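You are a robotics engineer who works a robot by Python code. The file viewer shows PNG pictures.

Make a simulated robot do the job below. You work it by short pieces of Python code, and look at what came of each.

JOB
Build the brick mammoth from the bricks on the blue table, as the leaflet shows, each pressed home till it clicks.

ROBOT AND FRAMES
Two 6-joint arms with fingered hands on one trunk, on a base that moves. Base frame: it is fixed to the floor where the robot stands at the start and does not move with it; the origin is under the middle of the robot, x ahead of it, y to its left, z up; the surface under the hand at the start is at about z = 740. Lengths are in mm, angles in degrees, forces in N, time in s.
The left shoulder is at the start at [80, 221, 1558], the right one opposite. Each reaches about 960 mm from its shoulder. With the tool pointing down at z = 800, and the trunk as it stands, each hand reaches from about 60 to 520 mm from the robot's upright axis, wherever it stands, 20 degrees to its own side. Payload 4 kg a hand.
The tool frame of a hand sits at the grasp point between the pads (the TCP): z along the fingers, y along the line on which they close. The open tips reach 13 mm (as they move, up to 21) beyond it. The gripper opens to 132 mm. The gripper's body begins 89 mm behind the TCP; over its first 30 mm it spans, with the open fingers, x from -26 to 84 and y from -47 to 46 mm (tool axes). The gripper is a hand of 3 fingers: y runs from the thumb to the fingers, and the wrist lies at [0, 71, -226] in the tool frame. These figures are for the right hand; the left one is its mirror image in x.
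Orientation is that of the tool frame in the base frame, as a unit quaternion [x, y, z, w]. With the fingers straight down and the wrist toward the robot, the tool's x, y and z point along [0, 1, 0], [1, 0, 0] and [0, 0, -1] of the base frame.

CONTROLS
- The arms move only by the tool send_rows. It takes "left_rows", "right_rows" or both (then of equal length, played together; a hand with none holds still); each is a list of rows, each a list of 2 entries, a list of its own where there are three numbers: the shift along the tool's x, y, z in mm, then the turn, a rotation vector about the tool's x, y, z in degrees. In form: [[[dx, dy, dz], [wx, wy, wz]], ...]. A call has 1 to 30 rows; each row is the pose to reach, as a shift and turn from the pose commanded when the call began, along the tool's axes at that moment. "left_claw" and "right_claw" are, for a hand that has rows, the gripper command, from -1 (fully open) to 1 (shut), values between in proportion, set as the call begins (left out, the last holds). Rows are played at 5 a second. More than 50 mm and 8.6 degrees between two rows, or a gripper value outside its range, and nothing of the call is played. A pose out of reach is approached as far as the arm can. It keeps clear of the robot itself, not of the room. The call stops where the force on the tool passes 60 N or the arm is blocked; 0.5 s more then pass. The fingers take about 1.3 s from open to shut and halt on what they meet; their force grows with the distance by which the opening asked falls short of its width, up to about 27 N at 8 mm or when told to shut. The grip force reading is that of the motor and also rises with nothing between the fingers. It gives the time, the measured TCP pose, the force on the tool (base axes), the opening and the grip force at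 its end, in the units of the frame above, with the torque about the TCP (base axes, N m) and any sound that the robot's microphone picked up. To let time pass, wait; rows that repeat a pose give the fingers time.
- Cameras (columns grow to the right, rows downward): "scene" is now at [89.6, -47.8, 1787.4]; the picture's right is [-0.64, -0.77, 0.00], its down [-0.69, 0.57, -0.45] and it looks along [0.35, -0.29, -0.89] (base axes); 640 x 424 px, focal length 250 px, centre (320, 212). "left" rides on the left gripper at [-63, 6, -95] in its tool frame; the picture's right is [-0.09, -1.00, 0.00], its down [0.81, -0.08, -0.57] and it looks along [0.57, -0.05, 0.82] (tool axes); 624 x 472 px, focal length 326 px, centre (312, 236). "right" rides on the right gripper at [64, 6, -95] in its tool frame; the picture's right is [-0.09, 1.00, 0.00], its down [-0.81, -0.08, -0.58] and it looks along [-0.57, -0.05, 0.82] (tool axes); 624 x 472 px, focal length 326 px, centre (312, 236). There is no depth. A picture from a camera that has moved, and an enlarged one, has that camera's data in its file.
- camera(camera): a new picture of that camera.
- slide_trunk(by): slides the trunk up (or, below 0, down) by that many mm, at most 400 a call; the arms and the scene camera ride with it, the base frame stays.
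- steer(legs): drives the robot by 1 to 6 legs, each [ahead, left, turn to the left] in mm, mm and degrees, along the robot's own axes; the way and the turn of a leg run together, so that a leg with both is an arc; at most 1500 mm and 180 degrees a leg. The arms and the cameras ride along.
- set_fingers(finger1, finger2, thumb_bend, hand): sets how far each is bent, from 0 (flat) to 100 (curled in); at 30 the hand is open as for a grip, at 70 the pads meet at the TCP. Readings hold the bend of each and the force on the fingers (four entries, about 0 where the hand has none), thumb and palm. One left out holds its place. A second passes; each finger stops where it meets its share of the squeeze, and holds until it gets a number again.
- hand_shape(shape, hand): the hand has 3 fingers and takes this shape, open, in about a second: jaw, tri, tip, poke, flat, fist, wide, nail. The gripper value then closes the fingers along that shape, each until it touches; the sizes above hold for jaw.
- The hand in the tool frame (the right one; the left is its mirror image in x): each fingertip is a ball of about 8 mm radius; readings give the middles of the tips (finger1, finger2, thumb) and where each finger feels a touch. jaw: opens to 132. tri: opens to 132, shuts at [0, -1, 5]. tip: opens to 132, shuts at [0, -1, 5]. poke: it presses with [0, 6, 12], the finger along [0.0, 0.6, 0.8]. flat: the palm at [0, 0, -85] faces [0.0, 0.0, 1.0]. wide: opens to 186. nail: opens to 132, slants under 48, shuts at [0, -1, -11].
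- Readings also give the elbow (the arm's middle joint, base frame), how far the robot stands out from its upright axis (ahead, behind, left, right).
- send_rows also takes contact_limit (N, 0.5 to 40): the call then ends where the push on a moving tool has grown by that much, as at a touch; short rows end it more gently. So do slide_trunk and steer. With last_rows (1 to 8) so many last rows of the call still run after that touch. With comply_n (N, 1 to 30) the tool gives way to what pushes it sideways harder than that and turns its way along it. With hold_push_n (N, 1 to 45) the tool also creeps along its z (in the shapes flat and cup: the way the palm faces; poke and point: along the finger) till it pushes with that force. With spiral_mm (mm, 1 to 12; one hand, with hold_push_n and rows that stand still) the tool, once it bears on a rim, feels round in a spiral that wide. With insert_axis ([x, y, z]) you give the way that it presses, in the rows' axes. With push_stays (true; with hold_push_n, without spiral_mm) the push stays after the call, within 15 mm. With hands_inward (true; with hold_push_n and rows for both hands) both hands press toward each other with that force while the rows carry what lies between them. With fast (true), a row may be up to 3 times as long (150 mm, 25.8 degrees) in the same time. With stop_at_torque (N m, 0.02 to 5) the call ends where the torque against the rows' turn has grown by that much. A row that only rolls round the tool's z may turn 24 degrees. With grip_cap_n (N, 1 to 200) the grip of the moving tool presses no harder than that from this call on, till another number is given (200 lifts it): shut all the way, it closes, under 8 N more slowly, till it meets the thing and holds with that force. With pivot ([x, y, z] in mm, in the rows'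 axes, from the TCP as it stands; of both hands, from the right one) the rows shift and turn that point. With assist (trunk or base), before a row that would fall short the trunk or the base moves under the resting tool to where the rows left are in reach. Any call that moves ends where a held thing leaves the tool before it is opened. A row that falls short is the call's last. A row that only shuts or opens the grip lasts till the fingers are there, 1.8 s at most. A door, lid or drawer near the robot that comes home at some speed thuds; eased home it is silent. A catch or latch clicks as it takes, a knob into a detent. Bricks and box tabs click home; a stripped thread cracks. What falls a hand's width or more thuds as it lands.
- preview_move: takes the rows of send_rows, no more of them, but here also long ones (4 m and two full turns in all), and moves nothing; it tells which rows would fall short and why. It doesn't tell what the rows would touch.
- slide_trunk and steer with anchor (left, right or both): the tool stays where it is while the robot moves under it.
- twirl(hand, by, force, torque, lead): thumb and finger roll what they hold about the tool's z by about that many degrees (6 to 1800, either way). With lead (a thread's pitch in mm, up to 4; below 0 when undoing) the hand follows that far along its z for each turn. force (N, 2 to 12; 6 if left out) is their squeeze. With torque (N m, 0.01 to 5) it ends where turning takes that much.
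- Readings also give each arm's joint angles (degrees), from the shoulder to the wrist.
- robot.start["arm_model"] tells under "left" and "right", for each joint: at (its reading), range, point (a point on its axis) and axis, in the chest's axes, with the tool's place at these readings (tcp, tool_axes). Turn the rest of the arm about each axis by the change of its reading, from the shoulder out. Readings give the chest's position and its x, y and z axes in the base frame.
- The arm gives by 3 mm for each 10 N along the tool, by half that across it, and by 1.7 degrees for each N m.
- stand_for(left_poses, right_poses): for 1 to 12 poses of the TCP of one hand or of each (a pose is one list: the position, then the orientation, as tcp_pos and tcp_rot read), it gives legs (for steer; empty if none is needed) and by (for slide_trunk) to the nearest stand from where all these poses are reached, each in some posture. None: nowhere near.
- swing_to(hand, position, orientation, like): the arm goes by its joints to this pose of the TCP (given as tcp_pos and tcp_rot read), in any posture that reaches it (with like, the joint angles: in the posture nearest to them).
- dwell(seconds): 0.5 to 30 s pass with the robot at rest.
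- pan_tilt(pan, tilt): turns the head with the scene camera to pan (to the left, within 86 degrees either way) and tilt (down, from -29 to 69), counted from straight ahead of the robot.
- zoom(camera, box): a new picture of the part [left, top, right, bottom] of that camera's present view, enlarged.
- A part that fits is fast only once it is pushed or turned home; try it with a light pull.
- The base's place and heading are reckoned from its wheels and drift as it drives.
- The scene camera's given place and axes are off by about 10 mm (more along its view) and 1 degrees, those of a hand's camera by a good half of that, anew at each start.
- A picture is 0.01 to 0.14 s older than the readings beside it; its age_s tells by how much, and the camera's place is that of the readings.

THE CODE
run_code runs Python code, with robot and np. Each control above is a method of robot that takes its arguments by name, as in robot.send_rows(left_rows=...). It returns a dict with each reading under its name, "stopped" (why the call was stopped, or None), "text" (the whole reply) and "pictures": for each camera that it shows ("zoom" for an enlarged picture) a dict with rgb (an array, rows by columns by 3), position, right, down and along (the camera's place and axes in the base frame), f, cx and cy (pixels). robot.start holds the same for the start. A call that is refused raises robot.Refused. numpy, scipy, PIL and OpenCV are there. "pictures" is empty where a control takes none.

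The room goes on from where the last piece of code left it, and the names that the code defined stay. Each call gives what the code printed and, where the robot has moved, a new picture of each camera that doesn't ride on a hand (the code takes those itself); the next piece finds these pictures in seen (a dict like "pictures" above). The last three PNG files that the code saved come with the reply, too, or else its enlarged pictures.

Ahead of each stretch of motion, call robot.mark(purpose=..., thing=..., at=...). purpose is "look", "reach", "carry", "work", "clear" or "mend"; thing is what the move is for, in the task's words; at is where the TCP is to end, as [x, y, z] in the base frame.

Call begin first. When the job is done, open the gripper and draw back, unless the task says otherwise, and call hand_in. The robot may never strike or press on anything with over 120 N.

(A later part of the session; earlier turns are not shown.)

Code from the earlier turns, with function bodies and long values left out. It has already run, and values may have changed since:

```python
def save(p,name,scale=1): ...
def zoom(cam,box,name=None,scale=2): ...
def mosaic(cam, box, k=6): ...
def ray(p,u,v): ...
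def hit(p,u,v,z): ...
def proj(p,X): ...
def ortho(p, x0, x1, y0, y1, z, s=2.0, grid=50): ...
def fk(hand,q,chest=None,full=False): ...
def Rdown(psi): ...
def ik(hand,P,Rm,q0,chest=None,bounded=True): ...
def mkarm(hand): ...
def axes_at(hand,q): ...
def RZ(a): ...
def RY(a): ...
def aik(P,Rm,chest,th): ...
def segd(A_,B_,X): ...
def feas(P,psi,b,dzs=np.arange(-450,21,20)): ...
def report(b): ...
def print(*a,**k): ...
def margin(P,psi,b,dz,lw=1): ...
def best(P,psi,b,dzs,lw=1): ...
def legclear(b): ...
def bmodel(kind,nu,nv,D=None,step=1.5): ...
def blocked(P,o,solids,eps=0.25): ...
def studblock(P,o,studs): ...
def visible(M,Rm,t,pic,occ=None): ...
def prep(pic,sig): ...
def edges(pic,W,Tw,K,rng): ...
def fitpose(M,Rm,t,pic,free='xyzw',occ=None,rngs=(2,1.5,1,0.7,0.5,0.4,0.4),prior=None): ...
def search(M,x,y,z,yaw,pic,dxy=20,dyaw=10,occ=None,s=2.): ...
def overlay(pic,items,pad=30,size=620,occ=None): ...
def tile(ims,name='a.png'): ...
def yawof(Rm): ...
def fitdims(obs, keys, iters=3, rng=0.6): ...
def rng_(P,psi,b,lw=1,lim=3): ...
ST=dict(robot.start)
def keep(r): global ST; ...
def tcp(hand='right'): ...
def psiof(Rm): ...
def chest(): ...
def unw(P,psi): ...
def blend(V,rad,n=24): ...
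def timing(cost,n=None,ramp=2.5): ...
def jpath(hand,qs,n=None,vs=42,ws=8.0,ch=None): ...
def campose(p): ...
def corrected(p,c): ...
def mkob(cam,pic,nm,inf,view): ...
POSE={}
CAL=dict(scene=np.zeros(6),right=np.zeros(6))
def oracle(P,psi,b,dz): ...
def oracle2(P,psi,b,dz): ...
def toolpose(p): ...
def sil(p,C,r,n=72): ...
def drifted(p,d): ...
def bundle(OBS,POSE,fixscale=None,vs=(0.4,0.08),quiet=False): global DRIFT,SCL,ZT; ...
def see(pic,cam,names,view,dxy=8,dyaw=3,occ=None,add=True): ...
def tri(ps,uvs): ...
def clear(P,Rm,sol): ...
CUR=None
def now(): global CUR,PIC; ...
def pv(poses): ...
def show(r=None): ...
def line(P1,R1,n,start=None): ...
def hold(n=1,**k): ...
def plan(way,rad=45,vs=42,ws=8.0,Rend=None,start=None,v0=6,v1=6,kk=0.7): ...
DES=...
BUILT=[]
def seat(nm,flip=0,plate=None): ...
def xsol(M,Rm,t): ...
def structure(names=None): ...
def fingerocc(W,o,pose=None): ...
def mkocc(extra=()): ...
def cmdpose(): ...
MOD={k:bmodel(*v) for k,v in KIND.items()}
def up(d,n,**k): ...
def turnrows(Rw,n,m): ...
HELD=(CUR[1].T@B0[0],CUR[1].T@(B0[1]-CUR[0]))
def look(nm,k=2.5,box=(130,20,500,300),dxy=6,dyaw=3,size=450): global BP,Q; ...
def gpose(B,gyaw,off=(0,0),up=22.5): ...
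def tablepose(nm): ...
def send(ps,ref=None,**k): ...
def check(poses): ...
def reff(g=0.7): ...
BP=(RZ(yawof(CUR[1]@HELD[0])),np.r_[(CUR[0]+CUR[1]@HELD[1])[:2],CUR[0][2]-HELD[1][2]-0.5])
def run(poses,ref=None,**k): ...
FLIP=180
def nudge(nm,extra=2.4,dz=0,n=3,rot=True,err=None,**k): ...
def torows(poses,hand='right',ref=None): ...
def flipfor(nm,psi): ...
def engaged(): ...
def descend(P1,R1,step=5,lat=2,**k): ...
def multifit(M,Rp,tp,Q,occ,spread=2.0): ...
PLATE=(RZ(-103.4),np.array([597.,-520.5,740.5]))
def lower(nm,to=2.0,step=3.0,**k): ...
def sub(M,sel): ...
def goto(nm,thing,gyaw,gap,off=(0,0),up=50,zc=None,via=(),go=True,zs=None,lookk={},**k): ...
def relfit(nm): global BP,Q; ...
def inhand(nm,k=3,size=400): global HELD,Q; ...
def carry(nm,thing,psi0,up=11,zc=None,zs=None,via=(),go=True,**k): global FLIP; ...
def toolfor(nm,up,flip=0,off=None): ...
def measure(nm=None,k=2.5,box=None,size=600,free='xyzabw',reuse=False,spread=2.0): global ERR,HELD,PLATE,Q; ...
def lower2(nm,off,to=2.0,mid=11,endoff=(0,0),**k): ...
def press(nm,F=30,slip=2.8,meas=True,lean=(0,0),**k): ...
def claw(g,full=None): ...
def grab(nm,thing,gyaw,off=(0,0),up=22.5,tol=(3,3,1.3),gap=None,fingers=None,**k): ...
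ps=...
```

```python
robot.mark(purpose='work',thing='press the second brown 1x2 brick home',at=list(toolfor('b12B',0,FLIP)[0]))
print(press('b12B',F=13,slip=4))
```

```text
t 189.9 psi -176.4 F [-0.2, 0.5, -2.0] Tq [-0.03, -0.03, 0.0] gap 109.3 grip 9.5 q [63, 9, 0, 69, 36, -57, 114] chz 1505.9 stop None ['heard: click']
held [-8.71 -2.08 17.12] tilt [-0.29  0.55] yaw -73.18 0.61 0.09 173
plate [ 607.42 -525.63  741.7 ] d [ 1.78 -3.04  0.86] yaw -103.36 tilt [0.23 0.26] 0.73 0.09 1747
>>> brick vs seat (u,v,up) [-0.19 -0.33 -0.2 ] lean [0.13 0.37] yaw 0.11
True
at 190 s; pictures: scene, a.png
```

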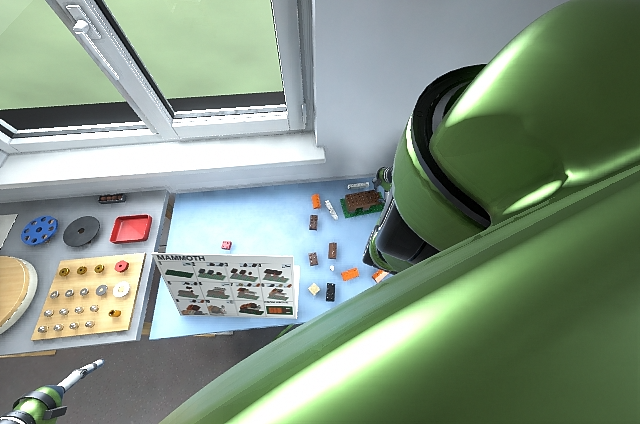

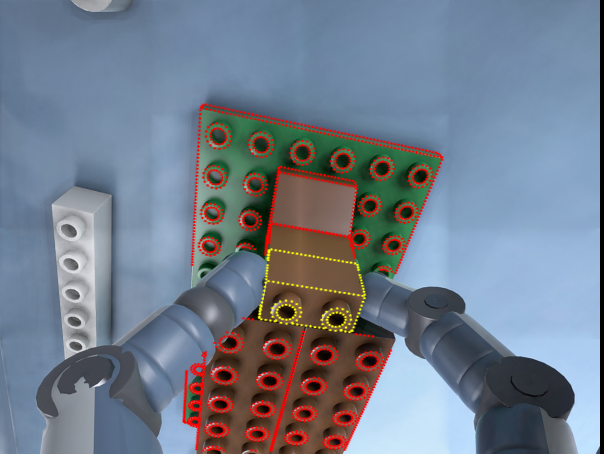

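```python
BUILT.append('b12B')
def colclear(s,c,th):
    E=RZ(-th)@(s[1]-c); a=np.radians(-s[0][0]); ax=np.array([-np.sin(a),np.cos(a),0])
    return min(np.hypot(*np.maximum([x[0]+70,abs(x[1])-125],0)) for x in (E+ax*k for k in (-30,0,30)))-58
def marg(P,psi,b,dz):
    c=np.array([b[0],b[1],1558+dz]); s=aik(P,Rdown(psi),c,b[2])
    if s is None: return -50,'reach',0
    q=s[0]; ms=dict(el=(q[3]-22)/1.5,elx=147-q[3],p=(q[5]+115)*2,ps=-q[5]-8,w=172-abs(q[6]),y=107-abs(q[0]),sh=q[1]+66,col=colclear(s,c,b[2])/2+3)
    k=min(ms,key=ms.get); return ms[k],k,round(q[6])
req=[('b23',-105),('wA',-180),('wB',72.4),('t22',-162.5),('t22',-72.5),('b24A',150.2),('b24A',-29.8),('oA',163.2),('oB',-96.3),('oC',-77),('t24',-163.4),('black',-30.5),('black',149.5),('sb',-29.5),('rA',-120),('rB',180)]
for b in [(113,-84,14.7),(70,-70,14.7),(30,-60,14.7),(50,-100,14.7)]:
    print(b)
    for nm,psi in req:
        ok=[int(dz) for dz in np.arange(-200,31,10) if min(marg((*POSE[nm][:2],z),psi,b,dz)[0] for z in (760,790))>2]
        print('  ',nm,psi,(ok[0],ok[-1]) if ok else marg((*POSE[nm][:2],760),psi,b,-30),'w',marg((*POSE[nm][:2],760),psi,b,-50)[2],end=';')
    for P in ((621,-461,826),(607,-523,826),(599,-554,866)):
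        for psi in (166.5,-13.5):
            ok=[int(dz) for dz in np.arange(-200,31,10) if min(marg((P[0],P[1],z),psi,b,dz)[0] for z in (P[2],P[2]+28))>2]; print('  ',P,psi,(ok[0],ok[-1]) if ok else None,end=';')
    print('')
tile([PIC['rgb']])
```

```text
(113, -84, 14.7)
   b23 -105 (-80, 30) w 85;   wA -180 (-200, 30) w 148;   wB 72.4 (-200, -90) w 0;   t22 -162.5 (-200, 30) w -114;   t22 -72.5 (-200, 30) w 71;   b24A 150.2 (-200, 30) w -126;   b24A -29.8 (-70, -20) w 22;   oA 163.2 (-200, 10) w -160;   oB -96.3 (0, 30) w 44;   oC -77 (-40, 30) w 7;   t24 -163.4 (-200, 30) w 73;   black -30.5 (30, 30) w 34;   black 149.5 (-200, 30) w -62;   sb -29.5 (-40, 30) w 18;   rA -120 ((-8.947993895277989), 'col', 77) w 79;   rB 180 (-200, -90) w 0;   (621, -461, 826) 166.5 (-200, 30);   (621, -461, 826) -13.5 (-10, 10);   (607, -523, 826) 166.5 (-200, 30);   (607, -523, 826) -13.5 (-30, -10);   (599, -554, 866) 166.5 (-200, 30);   (599, -554, 866) -13.5 (0, 20);
(70, -70, 14.7)
   b23 -105 (-200, 30) w 84;   wA -180 (-200, 20) w 147;   wB 72.4 (-200, -140) w 0;   t22 -162.5 (-200, 30) w -146;   t22 -72.5 (-40, 30) w 68;   b24A 150.2 (-200, 30) w -129;   b24A -29.8 (-90, -50) w 19;   oA 163.2 (-200, -20) w -160;   oB -96.3 (-50, 30) w 50;   oC -77 (-40, 30) w 15;   t24 -163.4 (-200, 30) w 78;   black -30.5 (-20, 30) w 30;   black 149.5 (-200, 30) w -80;   sb -29.5 (-40, 30) w 17;   rA -120 (-20, 30) w 82;   rB 180 (-200, -130) w 0;   (621, -461, 826) 166.5 (-200, 30);   (621, -461, 826) -13.5 (-40, -40);   (607, -523, 826) 166.5 (-200, 30);   (607, -523, 826) -13.5 None;   (599, -554, 866) 166.5 (-200, 30);   (599, -554, 866) -13.5 None;
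(30, -60, 14.7)
   b23 -105 (-200, 30) w 84;   wA -180 (-200, -10) w 146;   wB 72.4 (-200, -200) w 0;   t22 -162.5 (-30, 30) w -169;   t22 -72.5 (-200, 30) w 66;   b24A 150.2 (-200, 20) w -130;   b24A -29.8 (-110, -90) w 0;   oA 163.2 (-200, -50) w -154;   oB -96.3 (-180, 30) w 55;   oC -77 (-50, 30) w 21;   t24 -163.4 (-200, 30) w 82;   black -30.5 (-70, 30) w 28;   black 149.5 (-200, 30) w -94;   sb -29.5 (-50, 20) w 16;   rA -120 (-200, 30) w 84;   rB 180 (-200, -180) w 0;   (621, -461, 826) 166.5 (-200, 30);   (621, -461, 826) -13.5 None;   (607, -523, 826) 166.5 (-200, 30);   (607, -523, 826) -13.5 None;   (599, -554, 866) 166.5 (-200, 30);   (599, -554, 866) -13.5 None;
(50, -100, 14.7)
   b23 -105 (-200, 30) w 89;   wA -180 (-200, 10) w 155;   wB 72.4 (-200, -150) w 0;   t22 -162.5 (-200, 30) w -139;   t22 -72.5 (-200, 30) w 74;   b24A 150.2 (-200, 30) w -123;   b24A -29.8 (-100, -70) w 0;   oA 163.2 (-200, -30) w -150;   oB -96.3 (-30, 30) w 58;   oC -77 (-50, 30) w 22;   t24 -163.4 (-200, 30) w 82;   black -30.5 (-100, 30) w 37;   black 149.5 (-200, 30) w -81;   sb -29.5 (-50, 30) w 22;   rA -120 (-40, 30) w 90;   rB 180 (-200, -130) w 0;   (621, -461, 826) 166.5 (-120, 30);   (621, -461, 826) -13.5 None;   (607, -523, 826) 166.5 (-200, 30);   (607, -523, 826) -13.5 None;   (599, -554, 866) 166.5 (-200, 30);   (599, -554, 866) -13.5 None;
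at 190 s; pictures: a.png
```

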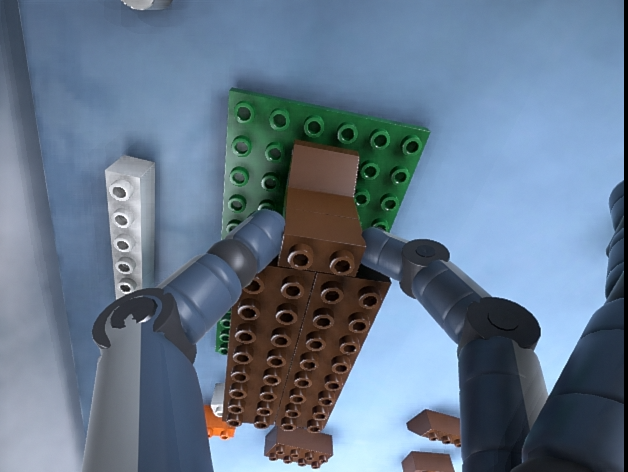

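```python
robot.mark(purpose='clear',thing='brown 1x2 brick',at=list(CUR[0]+[0,0,60]))
r=keep(robot.set_fingers(finger2=56,thumb_bend=59,hand='right')); now(); show(); print(r['right_fingertips'],r['right_finger forces'])
POSE['b23'][:2]+=[-1,0.5]
def goto(nm,thing,gyaw,gap,off=(0,0),up=50,zc=None,via=(),go=True,zs=None,lookk={},first=(),tilt=0,**k):
    ref=reff(1.0)
    P1,R1_=gpose(tablepose(nm),gyaw,off,up); psi=unw(P1,psiof(R1_)); zc=zc or 840; zs=CUR[0][2]+70 if zs is None else zs
    k.setdefault('kk',0.45); k.setdefault('v0',7); k.setdefault('v1',8); k.setdefault('rad',35)
    xy=first[-1][:2] if first else ref[0][:2]
    ps=plan([*first]+([(*xy,zs,None)] if zs else [])+[*via,(*P1[:2],zc,psi),(*P1,psi)],start=ref,Rend=R1_@RY(tilt),**k); check(ps)
    tx=robot.preview_move(right_rows=torows(ps[:30],ref=ref))['text'].split('\n')[0]
    if not go or 'every row' not in tx: print('psi',psi,tx[:260]); return ps
    robot.mark(purpose='reach',thing=thing,at=list(P1)); r=send(ps,ref=ref,**({} if gap is None else dict(right_claw=claw(gap))))
    if not r['stopped']: look(nm,**lookk)
if max(r['right_finger forces'])<1:
    f=CUR[0]+PLATE[0][:,0]*2.5+[0,0,6]
    r=goto('b23','brown 2x3 brick',-90,None,up=48,zc=815,first=[(*f,None)],via=[(560,-330,865,-120)])
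```

```text
t 191.5 psi -176.5 F [0.1, 1.0, -0.7] Tq [-0.03, -0.01, 0.0] gap 113.6 grip 0.1 q [63, 9, 0, 69, 36, -57, 114] chz 1506.0 stop None 
[[12.1, 99.9, -11.6], [-11.9, 31.9, 6.3], [-0.2, -27.2, 3.1]] [0.0, 0.1, 0.1, 0.0, 0.3, 0.1]
17 rows; qmin [ 17. -23.  69.  34. -83.  89.] max [ 63.   9. 102.  42. -58. 119.] leaf,wall,column [55. 77. 73.] tilt 1
psi -105.14755018810867 right hand would fall short: row 15, 16, 17 (row 15: the arm would meet the robot's body; short by 13.0 mm and 1.0 degrees; another posture of the arm reaches the last pose; with assist the robot looks for a place from which the rows are in reach)
at 192 s; pictures: scene
```

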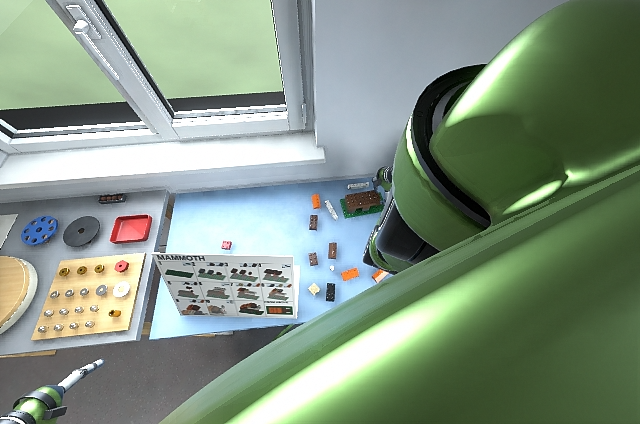

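```python
r=keep(robot.slide_trunk(by=60)); now(); show(); print(CUR[0])
r=goto('b23','brown 2x3 brick',-90,None,up=48,zc=815,zs=0,via=[(560,-330,865,-120)],v0=15)
```

```text
t 193.0 psi -176.4 F [-0.6, 0.5, -0.3] Tq [-0.03, -0.02, 0.02] gap 113.6 grip 0.0 q [63, 9, 0, 69, 36, -57, 114] chz 1565.4 stop None 
[ 593.24 -587.96  862.58]
14 rows; qmin [ 16. -19.  70.  37. -76.  82.] max [ 61.   7.  90.  45. -58. 112.] leaf,wall,column [55. 87. 92.] tilt 1
t 196.2 psi -105.2 F [-0.3, 0.0, -0.4] Tq [-0.01, 0.0, 0.02] gap 113.6 grip 0.0 q [17, -19, 0, 83, 45, -62, 82] chz 1565.6 stop None 
   at [ 473.12 -218.64  788.86] miss [-0.98 -1.1   0.76] [-0.17 -0.16  0.  ] e0 [ 0.  -1.  -0.3]
b23 [ 473.31 -218.82  739.77] yaw -15.12 d [-0.8 -1.3] 0.72 0.069 348
at 196 s; pictures: scene, a.png
```

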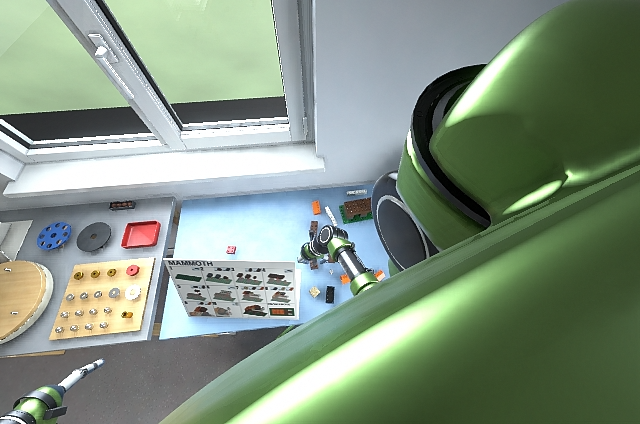

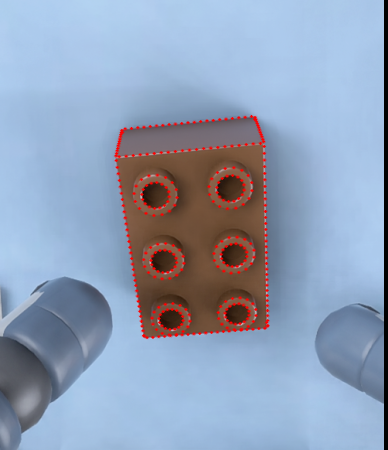

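```python
P1,R1_=gpose(BP,-90,up=42)
r=run(line(P1,R1_,5),right_claw=0.42); print(r['right_shape'],r['right_fingertips'],r['right_bend'])
```

```text
t 197.9 psi -105.2 F [-0.8, 0.3, 0.5] Tq [0.0, 0.01, -0.01] gap 61.7 grip 0.0 q [17, -18, 0, 81, 45, -62, 81] chz 1565.6 stop None 
   at [ 473.61 -218.88  782.  ] miss [ 0.3  -0.06  0.23] [ 0.09  0.15 -0.06] e0 [-0.3 -0.8  0.5]
wide [[12.0, 51.2, 5.1], [-11.9, 34.3, 6.3], [0.2, -35.9, 4.3]] [44.0, 54.0, 54.0]
at 198 s; pictures: scene
```

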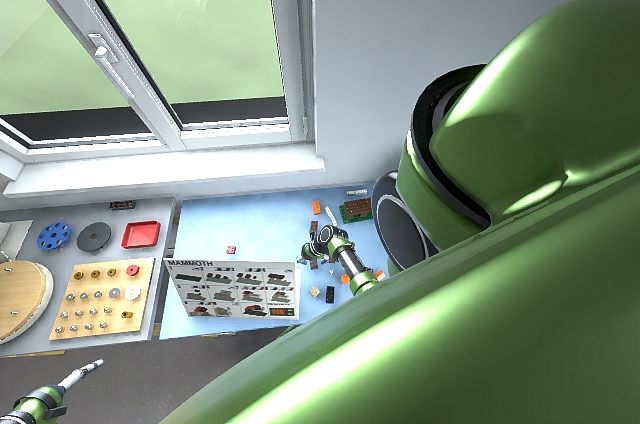

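```python
if grab('b23','brown 2x3 brick',-90,up=22.5,tol=(3,3,1.1))>0.6 and HELD[1][2]>19.8:
    carry('b23','brown 2x3 brick',166,zs=812,via=[(540,-300,860,-120)],zc=885,up=12)
```

```text
t 199.4 psi -105.3 F [0.3, 0.6, -0.2] Tq [0.02, 0.05, 0.02] gap 54.0 grip 0.0 q [17, -16, 0, 76, 47, -59, 78] chz 1565.6 stop None 
   at [ 471.62 -217.59  763.1 ] miss [-1.69  1.23  0.83] [-0.09 -0.16 -0.04] e0 [-0.5 -1.7  0.2]
   to go (tool axes) [ 1.02 -1.44 -0.01] 0.79 [[12.7, 34.9, 6.1], [-13.1, 35.2, 5.4], [0.2, -35.9, 4.3]]
t 201.1 psi -105.3 F [-0.8, 0.5, -0.3] Tq [0.01, -0.01, 0.01] gap 27.8 grip 26.8 q [17, -16, 0, 76, 47, -59, 78] chz 1565.6 stop None 
   at [ 471.09 -217.89  763.12] tips [[12.1, 21.1, 4.5], [-11.6, 20.3, 5.7], [-0.1, -21.3, 3.1]] ff [14.2, 13.0, 0.0, 0.0, 27.2, 0.0] [[10.8, 16.9, 4.9], [-11.8, 16.6, 5.7], [-0.1, -14.9, 3.5]]
held [ 1.49 -0.08 21.35] tilt [0.   2.11] yaw -1.13 0.78 0.075 318
   tips in brick [[10.2, -20.7, 17.6], [-13.5, -19.5, 16.4], [-1.2, 21.9, 17.5]]
18 rows; qmin [ 17. -19.  67.  23. -72.  79.] max [ 57.   7.  92.  46. -42. 140.] leaf,wall,column [56. 76. 90.] tilt 2
t 205.2 psi 165.4 F [-0.8, 0.2, 0.1] Tq [0.0, 0.0, -0.01] gap 27.8 grip 26.9 q [57, 6, 0, 68, 25, -42, 139] chz 1564.3 stop None 
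   at [ 599.87 -562.35  836.73] miss [ 0.25  0.48 -2.51] [ 0.14  0.34 -0.03] e0 [-1.6  0.7  0.2]
held [ 1.66 -0.25 21.04] tilt [0.37 1.86] yaw -0.83 0.71 0.072 323
plate [ 605.36 -522.36  739.29] d [-2.06  3.27 -2.41] yaw -103.91 tilt [0.19 0.04] 0.73 0.091 2006
>>> brick vs seat (u,v,up) [ 2.01  3.32 12.37] lean [0.19 0.59] yaw 0.20
at 205 s; pictures: scene, a.png
```

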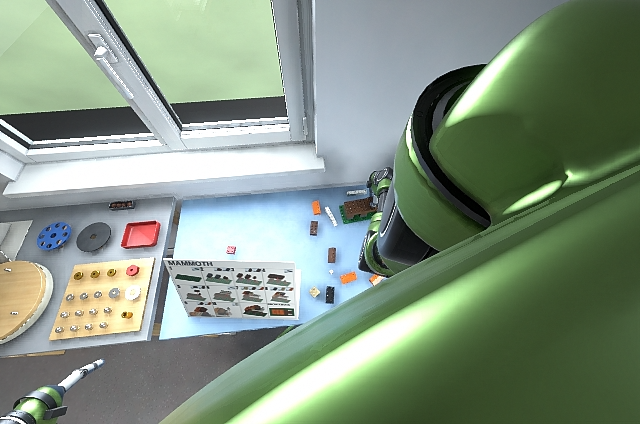

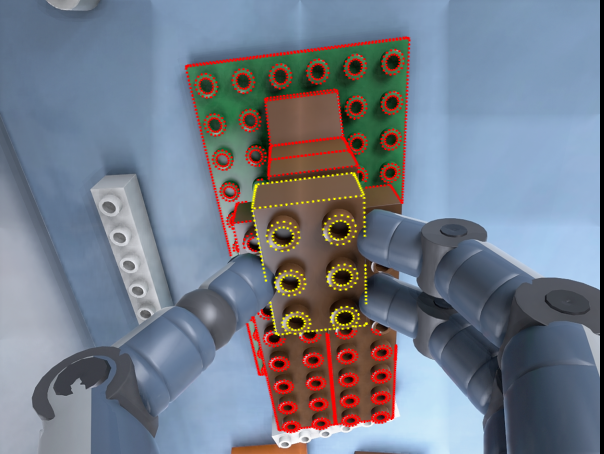

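```python
lower('b23')
```

```text
t 206.6 psi 165.5 F [0.6, 1.0, 3.1] Tq [-0.01, 0.05, -0.03] gap 28.2 grip 27.2 q [57, 6, 0, 66, 26, -40, 137] chz 1566.3 stop None 
   at [ 597.19 -559.73  828.72] miss [ 0.28 -0.23  2.35] [ 0.   -0.21  0.1 ] e0 [0.3 1.1 0.1]
held [ 1.63 -0.2  20.79] tilt [0.52 1.74] yaw -0.71 0.73 0.073 323
plate [ 605.65 -522.43  740.34] d [ 0.29 -0.08  1.05] yaw -103.84 tilt [0.17 0.01] 0.73 0.091 2074
>>> brick vs seat (u,v,up) [0.07 0.01 3.56] lean [ 0.17 -0.08] yaw -0.09
at 207 s; pictures: scene, a.png
```

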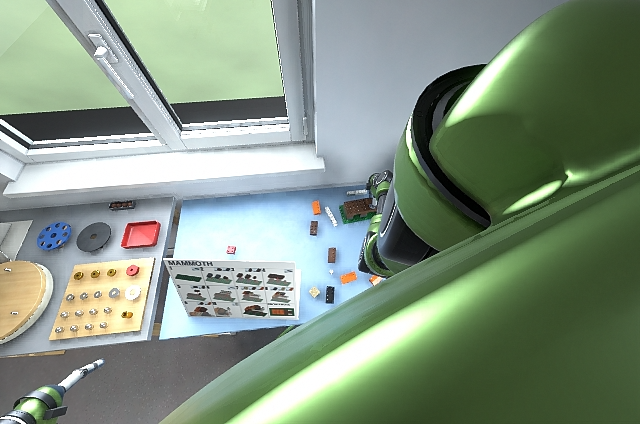

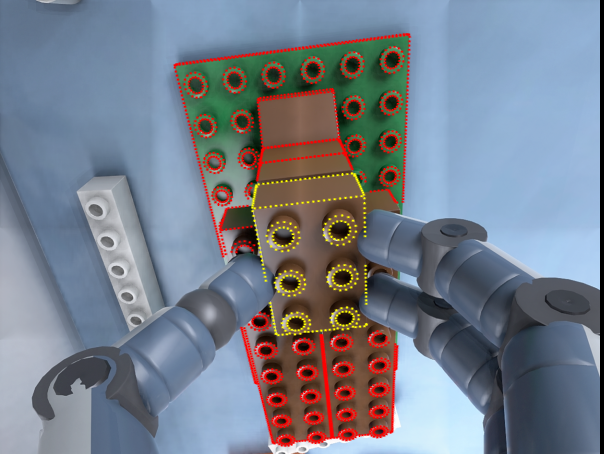

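```python
robot.mark(purpose='work',thing='press the brown 2x3 brick home',at=list(toolfor('b23',0,FLIP)[0]))
print(press('b23',F=25))
# geometry of the thumb's joints and the wall from this picture, for the white brick by the wall
S=mosaic('scene',[335,170,395,230],k=6); save(S,'b.png',1.5)
```

```text
t 208.6 psi 165.5 F [-0.3, 1.1, 4.3] Tq [0.04, 0.06, -0.02] gap 30.7 grip 26.5 q [57, 7, 0, 65, 26, -40, 136] chz 1565.9 stop None ['heard: click']
held [ 1.52  0.9  19.94] tilt [0.6  1.76] yaw -0.75 0.75 0.071 325
plate [ 606.39 -522.53  740.84] d [ 0.74 -0.1   0.5 ] yaw -103.82 tilt [ 0.14 -0.02] 0.71 0.091 2075
>>> brick vs seat (u,v,up) [0.11 0.02 0.12] lean [0.26 0.06] yaw -0.09
True
at 209 s; pictures: scene, a.png, b.png
```

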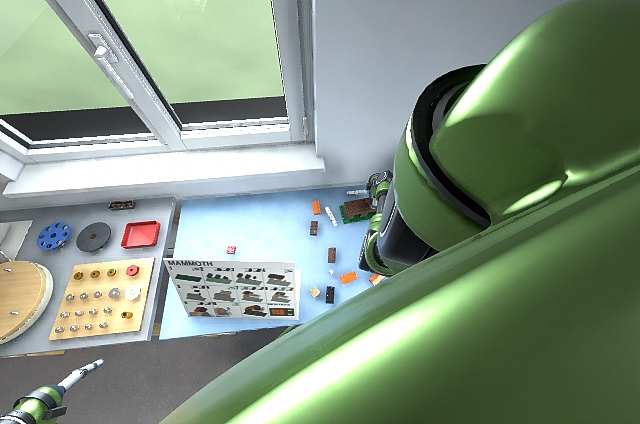

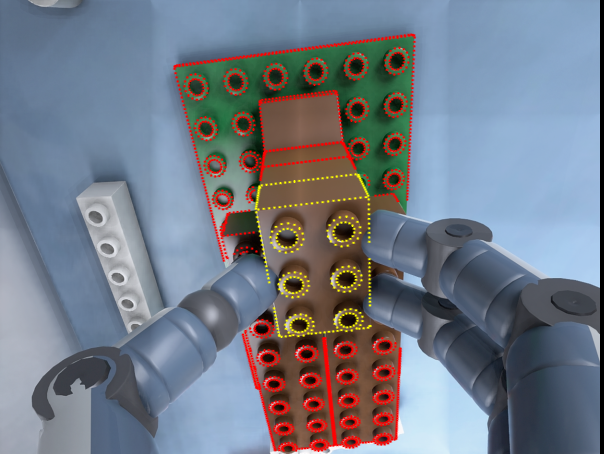

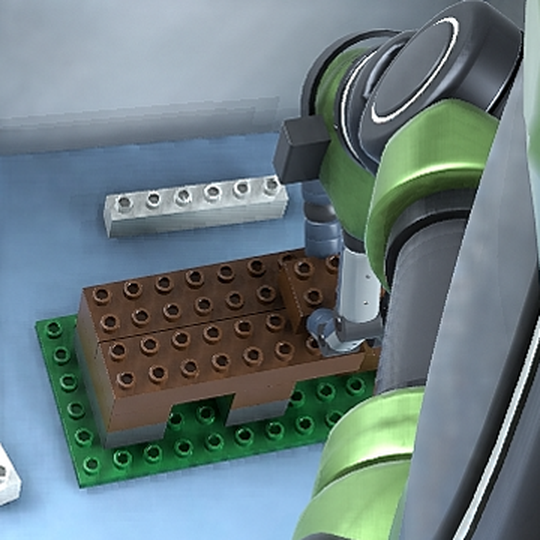

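```python
BUILT.append('b23'); DES.update(wA=(32,24,3,0),wB=(32,-24,3,0)); POSE['wA'][:2]+=[-1,1]
def release(thing,gap,dz=None):
    robot.mark(purpose='clear',thing=thing,at=list(CUR[0]+[0,0,60]))
    f=ST['right_ft_force'][2]; r=keep(robot.send_rows(right_rows=[[[0,0,0],[0,0,0]]],right_claw=claw(gap))); now(); show(); print('   ff',r['right_finger forces'])
release('brown 2x3 brick',44)
ref=reff(1.0); P1,R1_=gpose(tablepose('wA'),180,up=48+105); psi=unw(P1,psiof(R1_))
ps=plan([(*ref[0][:2],890,None),(*P1,psi)],start=ref,kk=0.45,v0=7,v1=15,rad=30); check(ps)
tx=robot.preview_move(right_rows=torows(ps,ref=ref))['text'].split('\n')[0]; print(tx[:200])
if 'every row' in tx:
    robot.mark(purpose='reach',thing='first white 1x6 brick',at=list(P1-[0,0,105]))
    send(ps,ref=ref,right_claw=claw(114)); r=keep(robot.slide_trunk(by=-105)); now(); show(); print(CUR[0],r['right_fingertips'])
    relfit.wide=True; look('wA',box=(60,20,560,300),size=600)
```

```text
t 210.2 psi 165.5 F [0.0, -0.5, 0.1] Tq [0.03, 0.01, -0.02] gap 44.3 grip 0.1 q [57, 7, 0, 65, 26, -39, 136] chz 1566.2 stop None 
   ff [0.0, 0.1, 0.1, 0.1, 0.1, 0.1]
9 rows; qmin [ 32.  -5.  66.  16. -49. 138.] max [ 56.   7.  89.  26. -40. 156.] leaf,wall,column [131.  42. 179.] tilt 2
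every row is in reach
t 212.6 psi 179.9 F [0.0, 0.1, -0.2] Tq [-0.02, -0.01, -0.02] gap 115.2 grip 0.1 q [32, -6, 0, 90, 16, -47, 155] chz 1566.2 stop None 
   at [ 639.39 -382.82  894.52] miss [ 0.21 -0.8   1.42] [-0.07  0.07  0.05] e0 [ 0.8 -0.7 -0.7]
t 214.4 psi 179.9 F [1.0, -0.6, 0.5] Tq [-0.02, -0.03, 0.0] gap 115.2 grip 0.1 q [32, -6, 0, 90, 16, -47, 155] chz 1462.0 stop None 
[ 637.78 -382.98  789.24] [[12.0, 63.7, 5.7], [-11.5, 65.2, 4.1], [0.0, -66.5, 4.9]]
wA [ 638.27 -381.85  740.29] yaw -0.23 d [-0.9  0.2] 0.76 0.047 430
at 214 s; pictures: scene, a.png
```

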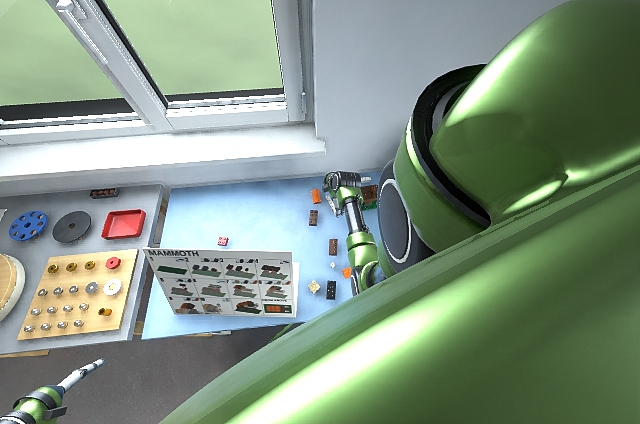

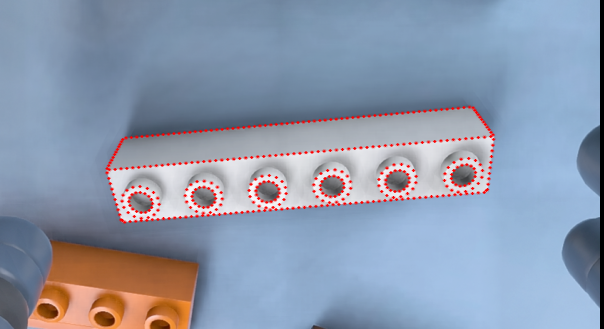

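```python
grab('wA','first white 1x6 brick',180,up=22.3,tol=(1.0,3,1.1))
```

```text
t 216.1 psi 179.9 F [0.2, -0.8, 0.5] Tq [-0.01, 0.04, 0.0] gap 115.2 grip 0.1 q [32, -5, 0, 85, 17, -43, 154] chz 1461.9 stop None 
   at [ 639.95 -381.14  762.04] miss [ 1.68  0.72 -0.55] [0.04 0.05 0.11] e0 [-0.6  0.3  1.6]
   to go (tool axes) [-0.02  0.36  0.06] 0.72 [[12.0, 63.7, 5.7], [-11.5, 65.2, 4.1], [0.0, -66.5, 4.9]]
t 217.8 psi 179.9 F [0.2, -0.1, -0.3] Tq [0.02, -0.01, -0.03] gap 78.2 grip 27.0 q [32, -5, 0, 85, 17, -43, 154] chz 1461.9 stop None 
   at [ 640.27 -381.27  761.92] tips [[11.5, 57.0, 4.4], [-12.1, 37.2, 5.3], [-0.3, -48.8, 4.2]] ff [19.3, 9.2, 0.1, 0.1, 20.1, 0.0] [[8.6, 51.4, 4.9], [-5.4, 38.2, 4.9], [-0.2, -42.4, 4.1]]
held [ 0.36  4.56 21.51] tilt [0.61 0.3 ] yaw -90.64 0.74 0.047 393
   tips in brick [[-52.5, -10.4, 17.5], [-32.4, 13.0, 16.2], [53.5, 0.2, 17.0]]
at 218 s; pictures: scene, a.png
```

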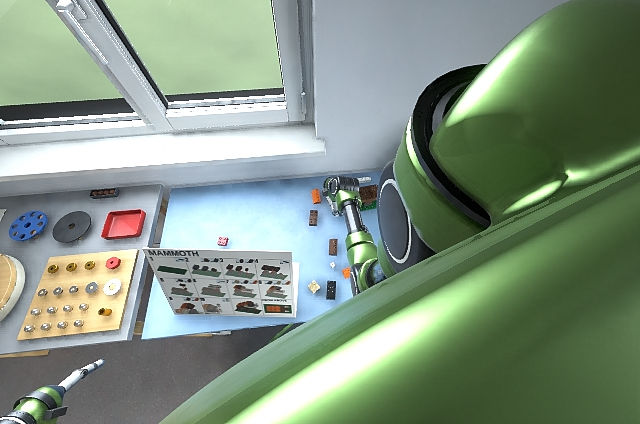

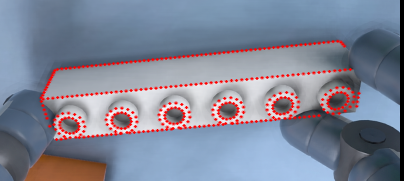

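```python
robot.mark(purpose='mend',thing='grip the white 1x6 brick anew',at=list(CUR[0]))
BP=(RZ(yawof(CUR[1]@HELD[0])),np.r_[(CUR[0]+CUR[1]@HELD[1])[:2],CUR[0][2]-21.9])
hold(right_claw=claw(116))
Q=corrected(mosaic('right',[100,40,540,340],k=2.5),CAL['right'])
Rm,t=search(MOD['wA'],*BP[1],yawof(BP[0]),Q,dxy=14,dyaw=6); Rm,t,inf=fitpose(MOD['wA'],Rm,t,Q,occ=mkocc()); BP=(Rm,t)
print(CUR[1].T@(t-CUR[0]),yawof(CUR[1].T@Rm),inf['inl']); tile([overlay(Q,[(MOD['wA'],Rm,t)],size=600,pad=200,occ=mkocc())])
```

```text
t 219.3 psi 179.9 F [0.3, -0.5, 0.5] Tq [-0.01, -0.04, -0.01] gap 115.7 grip 0.0 q [32, -5, 0, 85, 17, -43, 154] chz 1461.9 stop None 
   at [ 640.28 -381.27  761.92] tips [[12.0, 65.4, 4.8], [-12.5, 65.6, 5.3], [0.5, -66.8, 3.6]] ff [0.2, 0.0, 0.1, 0.1, 0.0, 0.0] None
[ 2.23  5.09 22.17] -92.55009569456972 0.73
at 219 s; pictures: scene, a.png
```

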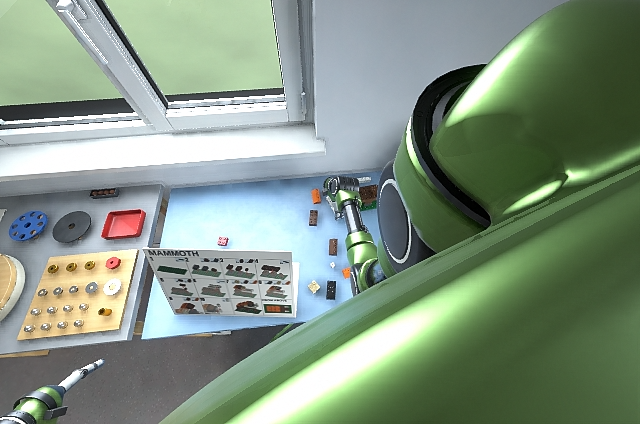

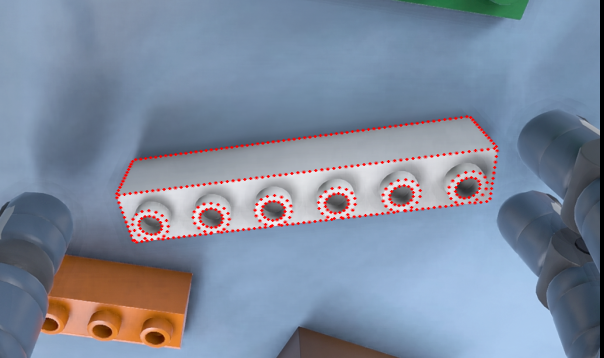

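```python
WG=dict(gyaw=173.7,off=(0.55,5.1))
P1,R1_=gpose(BP,up=22.0,**WG); print(CUR[1].T@(P1-CUR[0]))
run(line(P1,R1_,2),contact_limit=6); inl=relfit('wA'); P1,R1_=gpose(BP,up=22.0,**WG); d=CUR[1].T@(P1-CUR[0]); print(d,inl)
if (np.abs(d)<[2.2,3,1.3]).all():
    hold(right_claw=claw(82)); inhand('wA',size=600); print([(HELD[0].T@(np.array(tp)-HELD[1])).round(1).tolist() for tp in ST['right_fingertips']])
```

```text
[-2.9   4.78  0.17]
t 220.3 psi 175.9 F [0.6, 0.2, -1.1] Tq [-0.02, 0.05, -0.02] gap 115.1 grip 0.0 q [31, -6, 0, 86, 12, -41, 161] chz 1461.9 stop None 
   at [ 636.92 -378.23  762.73] miss [1.42 0.13 0.98] [ 0.02 -0.05 -0.15] e0 [1.1 0.4 0. ]
[-0.38  1.19  0.16] 0.72
t 221.8 psi 175.9 F [0.1, -0.2, 0.5] Tq [0.02, 0.0, 0.01] gap 78.8 grip 4.0 q [31, -6, 0, 86, 12, -41, 161] chz 1461.9 stop None 
   at [ 636.76 -378.12  762.53] tips [[11.9, 57.9, 3.9], [-12.2, 38.4, 5.9], [-0.1, -49.8, 4.5]] ff [7.8, 0.0, 0.1, 0.0, 7.7, 0.0] [[11.4, 51.8, 3.7], None, [1.4, -43.3, 4.2]]
held [ 4.69  5.33 21.11] tilt [0.41 0.02] yaw -96.80 0.71 0.036 418
[[-53.0, -0.8, 17.3], [-30.8, 20.8, 15.1], [55.3, -1.7, 16.6]]
at 222 s; pictures: scene, a.png
```

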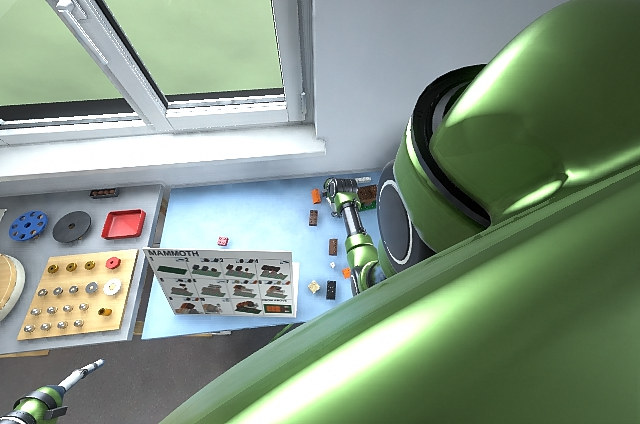

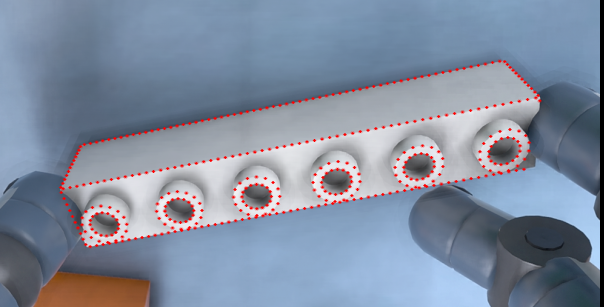

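```python
print(ST['right_bend'])
BP=(CUR[1]@HELD[0],CUR[0]+CUR[1]@HELD[1])
r=keep(robot.set_fingers(finger1=48,finger2=32,thumb_bend=50,hand='right')); now(); show(); print(r['right_fingertips'],r['right_bend'],r['right_finger forces'],r.get('right_touch'))
inhand('wA',size=600); print([(HELD[0].T@(np.array(tp)-HELD[1])).round(1).tolist() for tp in ST['right_fingertips']])
```

```text
[40.0, 51.0, 46.0]
t 222.7 psi 175.9 F [-0.7, 0.0, 0.0] Tq [-0.01, -0.02, 0.0] gap 91.6 grip 17.1 q [31, -6, 0, 86, 12, -41, 161] chz 1461.9 stop None 
[[11.9, 68.7, 2.2], [-11.8, 64.7, 6.1], [0.3, -36.9, 3.3]] [33.0, 36.0, 52.0] [17.2, 0.0, 0.0, 0.1, 17.4, 0.0] [[10.7, 64.0, 2.1], None, [1.3, -30.5, 3.0]]
held [ 2.98  4.5  19.36] tilt [ 1.19 -1.29] yaw -97.41 0.4 0.071 386
[[-65.1, -0.2, 15.9], [-58.0, 22.7, 11.6], [41.1, -2.3, 16.9]]
at 223 s; pictures: scene, a.png
```

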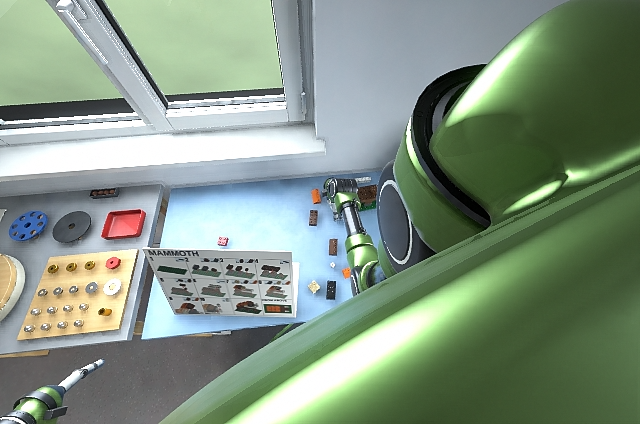

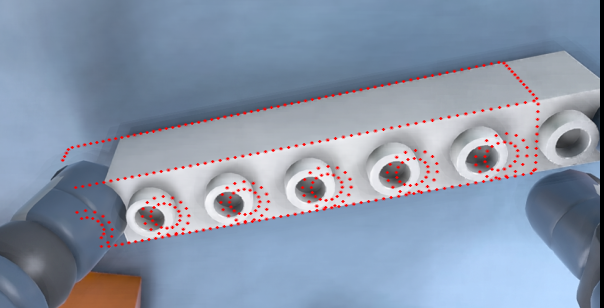

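```python
def refit_held(nm,k=2.5,box=(62,0,604,378)):
    """held pose from the fingertips' middle, then the picture"""
    global HELD,Q
    Q=corrected(mosaic('right',list(box),k=k),CAL['right']); P,Rt=CUR; best=None
    for dy in (0,3,-3,6,-6,9,-9,12,-12):
        o=fitpose(MOD[nm],Rt@HELD[0],P+Rt@(HELD[1]+[0,dy,0]),Q,free='xyzabw',occ=mkocc(),rngs=(2.5,2,1.5,1,0.7,0.5,0.4,0.4))
        if best is None or o[2]['inl']>best[2]['inl']: best=o
        if o[2]['inl']>0.68: break
    Rm,t,inf=best; HELD=(Rt.T@Rm,Rt.T@(t-P)); print('held',HELD[1].round(2),'tilt',(HELD[0][:2,2]*57.3).round(2),'yaw %.2f'%yawof(HELD[0]),inf['inl'],inf['rms'],[(HELD[0].T@(np.array(tp)-HELD[1])).round(1).tolist() for tp in ST['right_fingertips']])
    tile([overlay(Q,[(MOD[nm],Rm,t)],size=500,pad=100,occ=mkocc())]); return inf['inl']
Rb=CUR[1].T@BP[0]; HELD=(Rb,CUR[1].T@(BP[1]-CUR[0])+[0,12,0]); inl=refit_held('wA')
OFF=np.array([0,4.,0]); ps=carry('wA','first white 1x6 brick',-110,up=29,zs=850,zc=880,go=False)
```

```text
held [ 4.31 16.89 19.49] tilt [ 1.5  -0.42] yaw -96.83 0.69 0.038 [[-52.4, -0.9, 17.1], [-45.6, 22.0, 12.6], [53.8, -2.0, 16.5]]
15 rows; qmin [  31.   -6.   74.   11. -104.   72.] max [ 57.  16. 100.  41. -42. 163.] leaf,wall,column [112.  40. 169.] tilt 1
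psi -110.64928971958535 every row is in reach
at 223 s; pictures: scene, a.png
```

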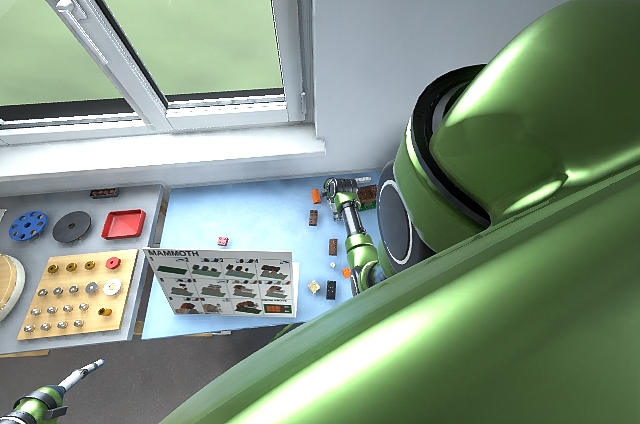

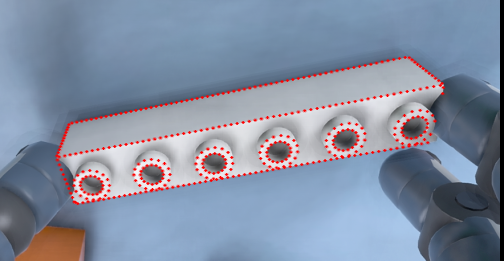

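```python
_m=measure
def measure2(nm,**k):
    refit_held(nm); _m(nm,reuse=True)
FLIP=flipfor('wA',-110); P1,R1_=toolfor('wA',29,FLIP)
ps=carry('wA','first white 1x6 brick',-110,up=29,zs=860,zc=884,go=False)
robot.mark(purpose='carry',thing='first white 1x6 brick',at=list(P1)); send(ps,ref=reff(1.0)); print(ST['right_fingertips'],ST['right_finger forces']); measure2('wA')
```

```text
15 rows; qmin [  31.   -7.   74.   10. -105.   72.] max [ 57.  16. 102.  41. -42. 163.] leaf,wall,column [112.  40. 168.] tilt 1
psi -110.64928971958535 every row is in reach
t 226.4 psi -110.6 F [0.2, -0.1, 0.6] Tq [0.0, -0.02, 0.01] gap 91.5 grip 17.3 q [58, 16, 0, 76, 39, -104, 72] chz 1462.2 stop None 
   at [ 626.45 -542.21  853.77] miss [-1.15  0.75  0.49] [-0.07  0.05 -0.03] e0 [ 0.6 -0.  -0.2]
[[11.9, 68.7, 2.2], [-12.2, 65.7, 6.1], [0.3, -36.9, 3.3]] [17.0, 0.1, 0.0, 0.0, 16.9, 0.1]
held [ 4.32 17.07 19.56] tilt [ 1.35 -0.17] yaw -96.66 0.67 0.082 [[-52.2, -1.1, 17.4], [-46.4, 22.4, 12.9], [54.1, -1.9, 16.3]]
held [ 4.33 17.06 19.54] tilt [ 1.38 -0.17] yaw -96.67 0.66 0.081 418
plate [ 605.57 -523.57  740.6 ] d [-0.82 -1.03 -0.24] yaw -103.83 tilt [ 0.01 -0.04] 0.59 0.09 2084
>>> brick vs seat (u,v,up) [-1.55  3.43 29.68] lean [0.09 0.01] yaw -0.18
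at 226 s; pictures: scene, a.png
```

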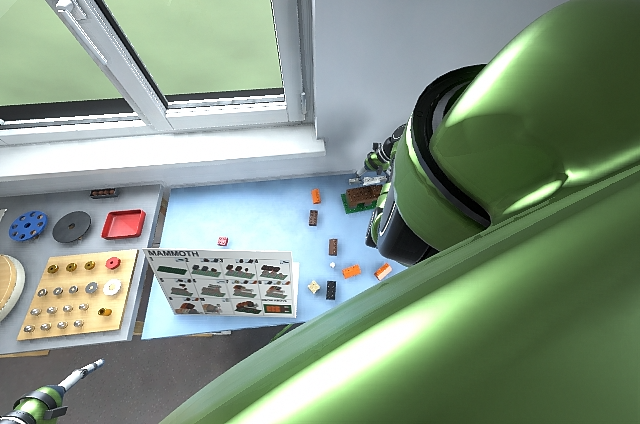

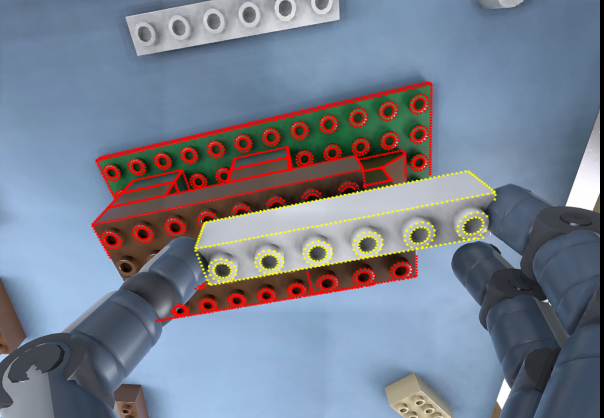

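```python
OFF=np.zeros(3); lower2('wA',(0,2.2),contact_limit=8)
```

```text
t 228.3 psi -110.6 F [0.0, 0.0, 2.8] Tq [0.04, -0.02, -0.01] gap 91.5 grip 17.9 q [58, 16, 0, 71, 38, -101, 69] chz 1462.3 stop None 
   at [ 624.39 -543.15  826.85] miss [ 1.69 -0.31  0.79] [ 0.05 -0.12 -0.31] e0 [1.1 1.6 0.3]
held [ 3.7  17.26 19.03] tilt [ 3.81 -0.2 ] yaw -96.55 0.63 0.085 416
plate [ 605.96 -524.13  739.83] d [ 0.39 -0.56 -0.76] yaw -103.93 tilt [-0.1  -0.02] 0.64 0.086 2112
>>> brick vs seat (u,v,up) [-0.49  0.66  3.98] lean [0.33 2.43] yaw -0.32
at 228 s; pictures: scene, a.png
```

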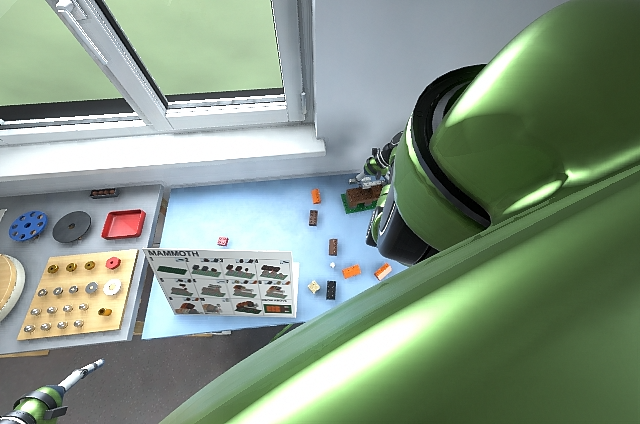

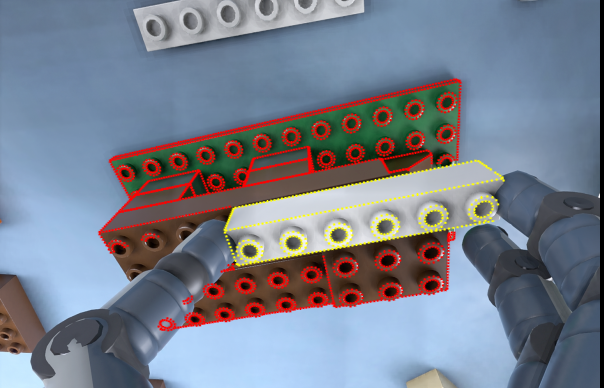

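```python
robot.mark(purpose='work',thing='press the first white 1x6 brick home',at=list(toolfor('wA',0,FLIP)[0]))
nudge('wA',extra=1.6,rot=False,err=(-0.6,1.1))
```

```text
e [-0.17  0.83  1.17] slide [ 1.25 -1.92]
t 229.4 psi -110.6 F [1.5, 0.7, 4.3] Tq [0.06, -0.02, 0.01] gap 91.5 grip 17.4 q [58, 16, 0, 71, 38, -101, 69] chz 1462.2 stop None 
held [ 4.78 17.28 19.  ] tilt [0.28 0.12] yaw -96.60 0.66 0.078 408
plate [ 606.98 -524.89  739.56] d [ 1.02 -0.76 -0.27] yaw -104.03 tilt [-0.05  0.03] 0.64 0.086 2109
>>> brick vs seat (u,v,up) [-0.09  0.07  3.15] lean [ 0.21 -1.2 ] yaw -0.09
at 229 s; pictures: scene, a.png
```

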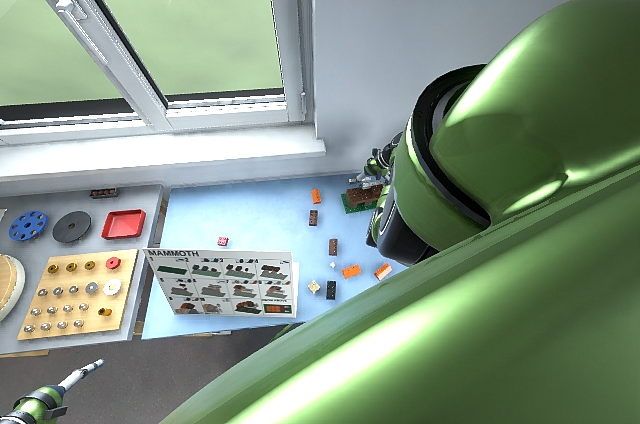

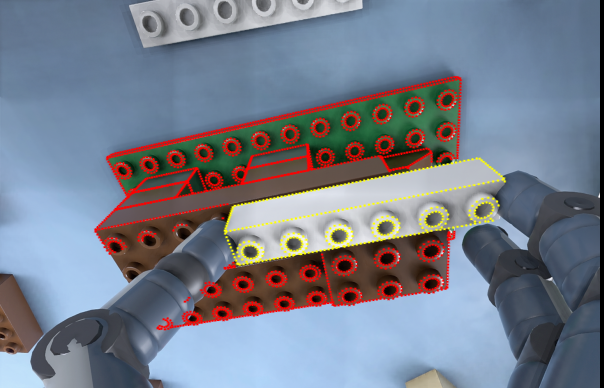

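```python
print(press('wA',F=17,slip=3.5,lean=(-0.7,0))); print(ST['right_fingertips'],ST['right_finger forces'])
```

```text
t 231.4 psi -110.7 F [0.8, -0.2, 0.4] Tq [-0.05, -0.02, -0.01] gap 91.5 grip 17.1 q [58, 16, 0, 71, 38, -100, 68] chz 1462.0 stop None ['heard: click']
held [ 4.18 18.   18.87] tilt [ 2.19 -0.18] yaw -96.59 0.66 0.085 419
plate [ 605.03 -526.04  739.99] d [-1.95 -1.15  0.43] yaw -104.00 tilt [-0.17 -0.07] 0.65 0.086 2133
>>> brick vs seat (u,v,up) [-0.08  0.05  0.05] lean [0.1  0.42] yaw -0.05
True
[[11.8, 69.8, 0.1], [-12.2, 65.7, 6.1], [0.8, -35.8, 3.1]] [17.2, 0.0, 0.1, 0.1, 17.7, 0.2]
at 231 s; pictures: scene, a.png
```

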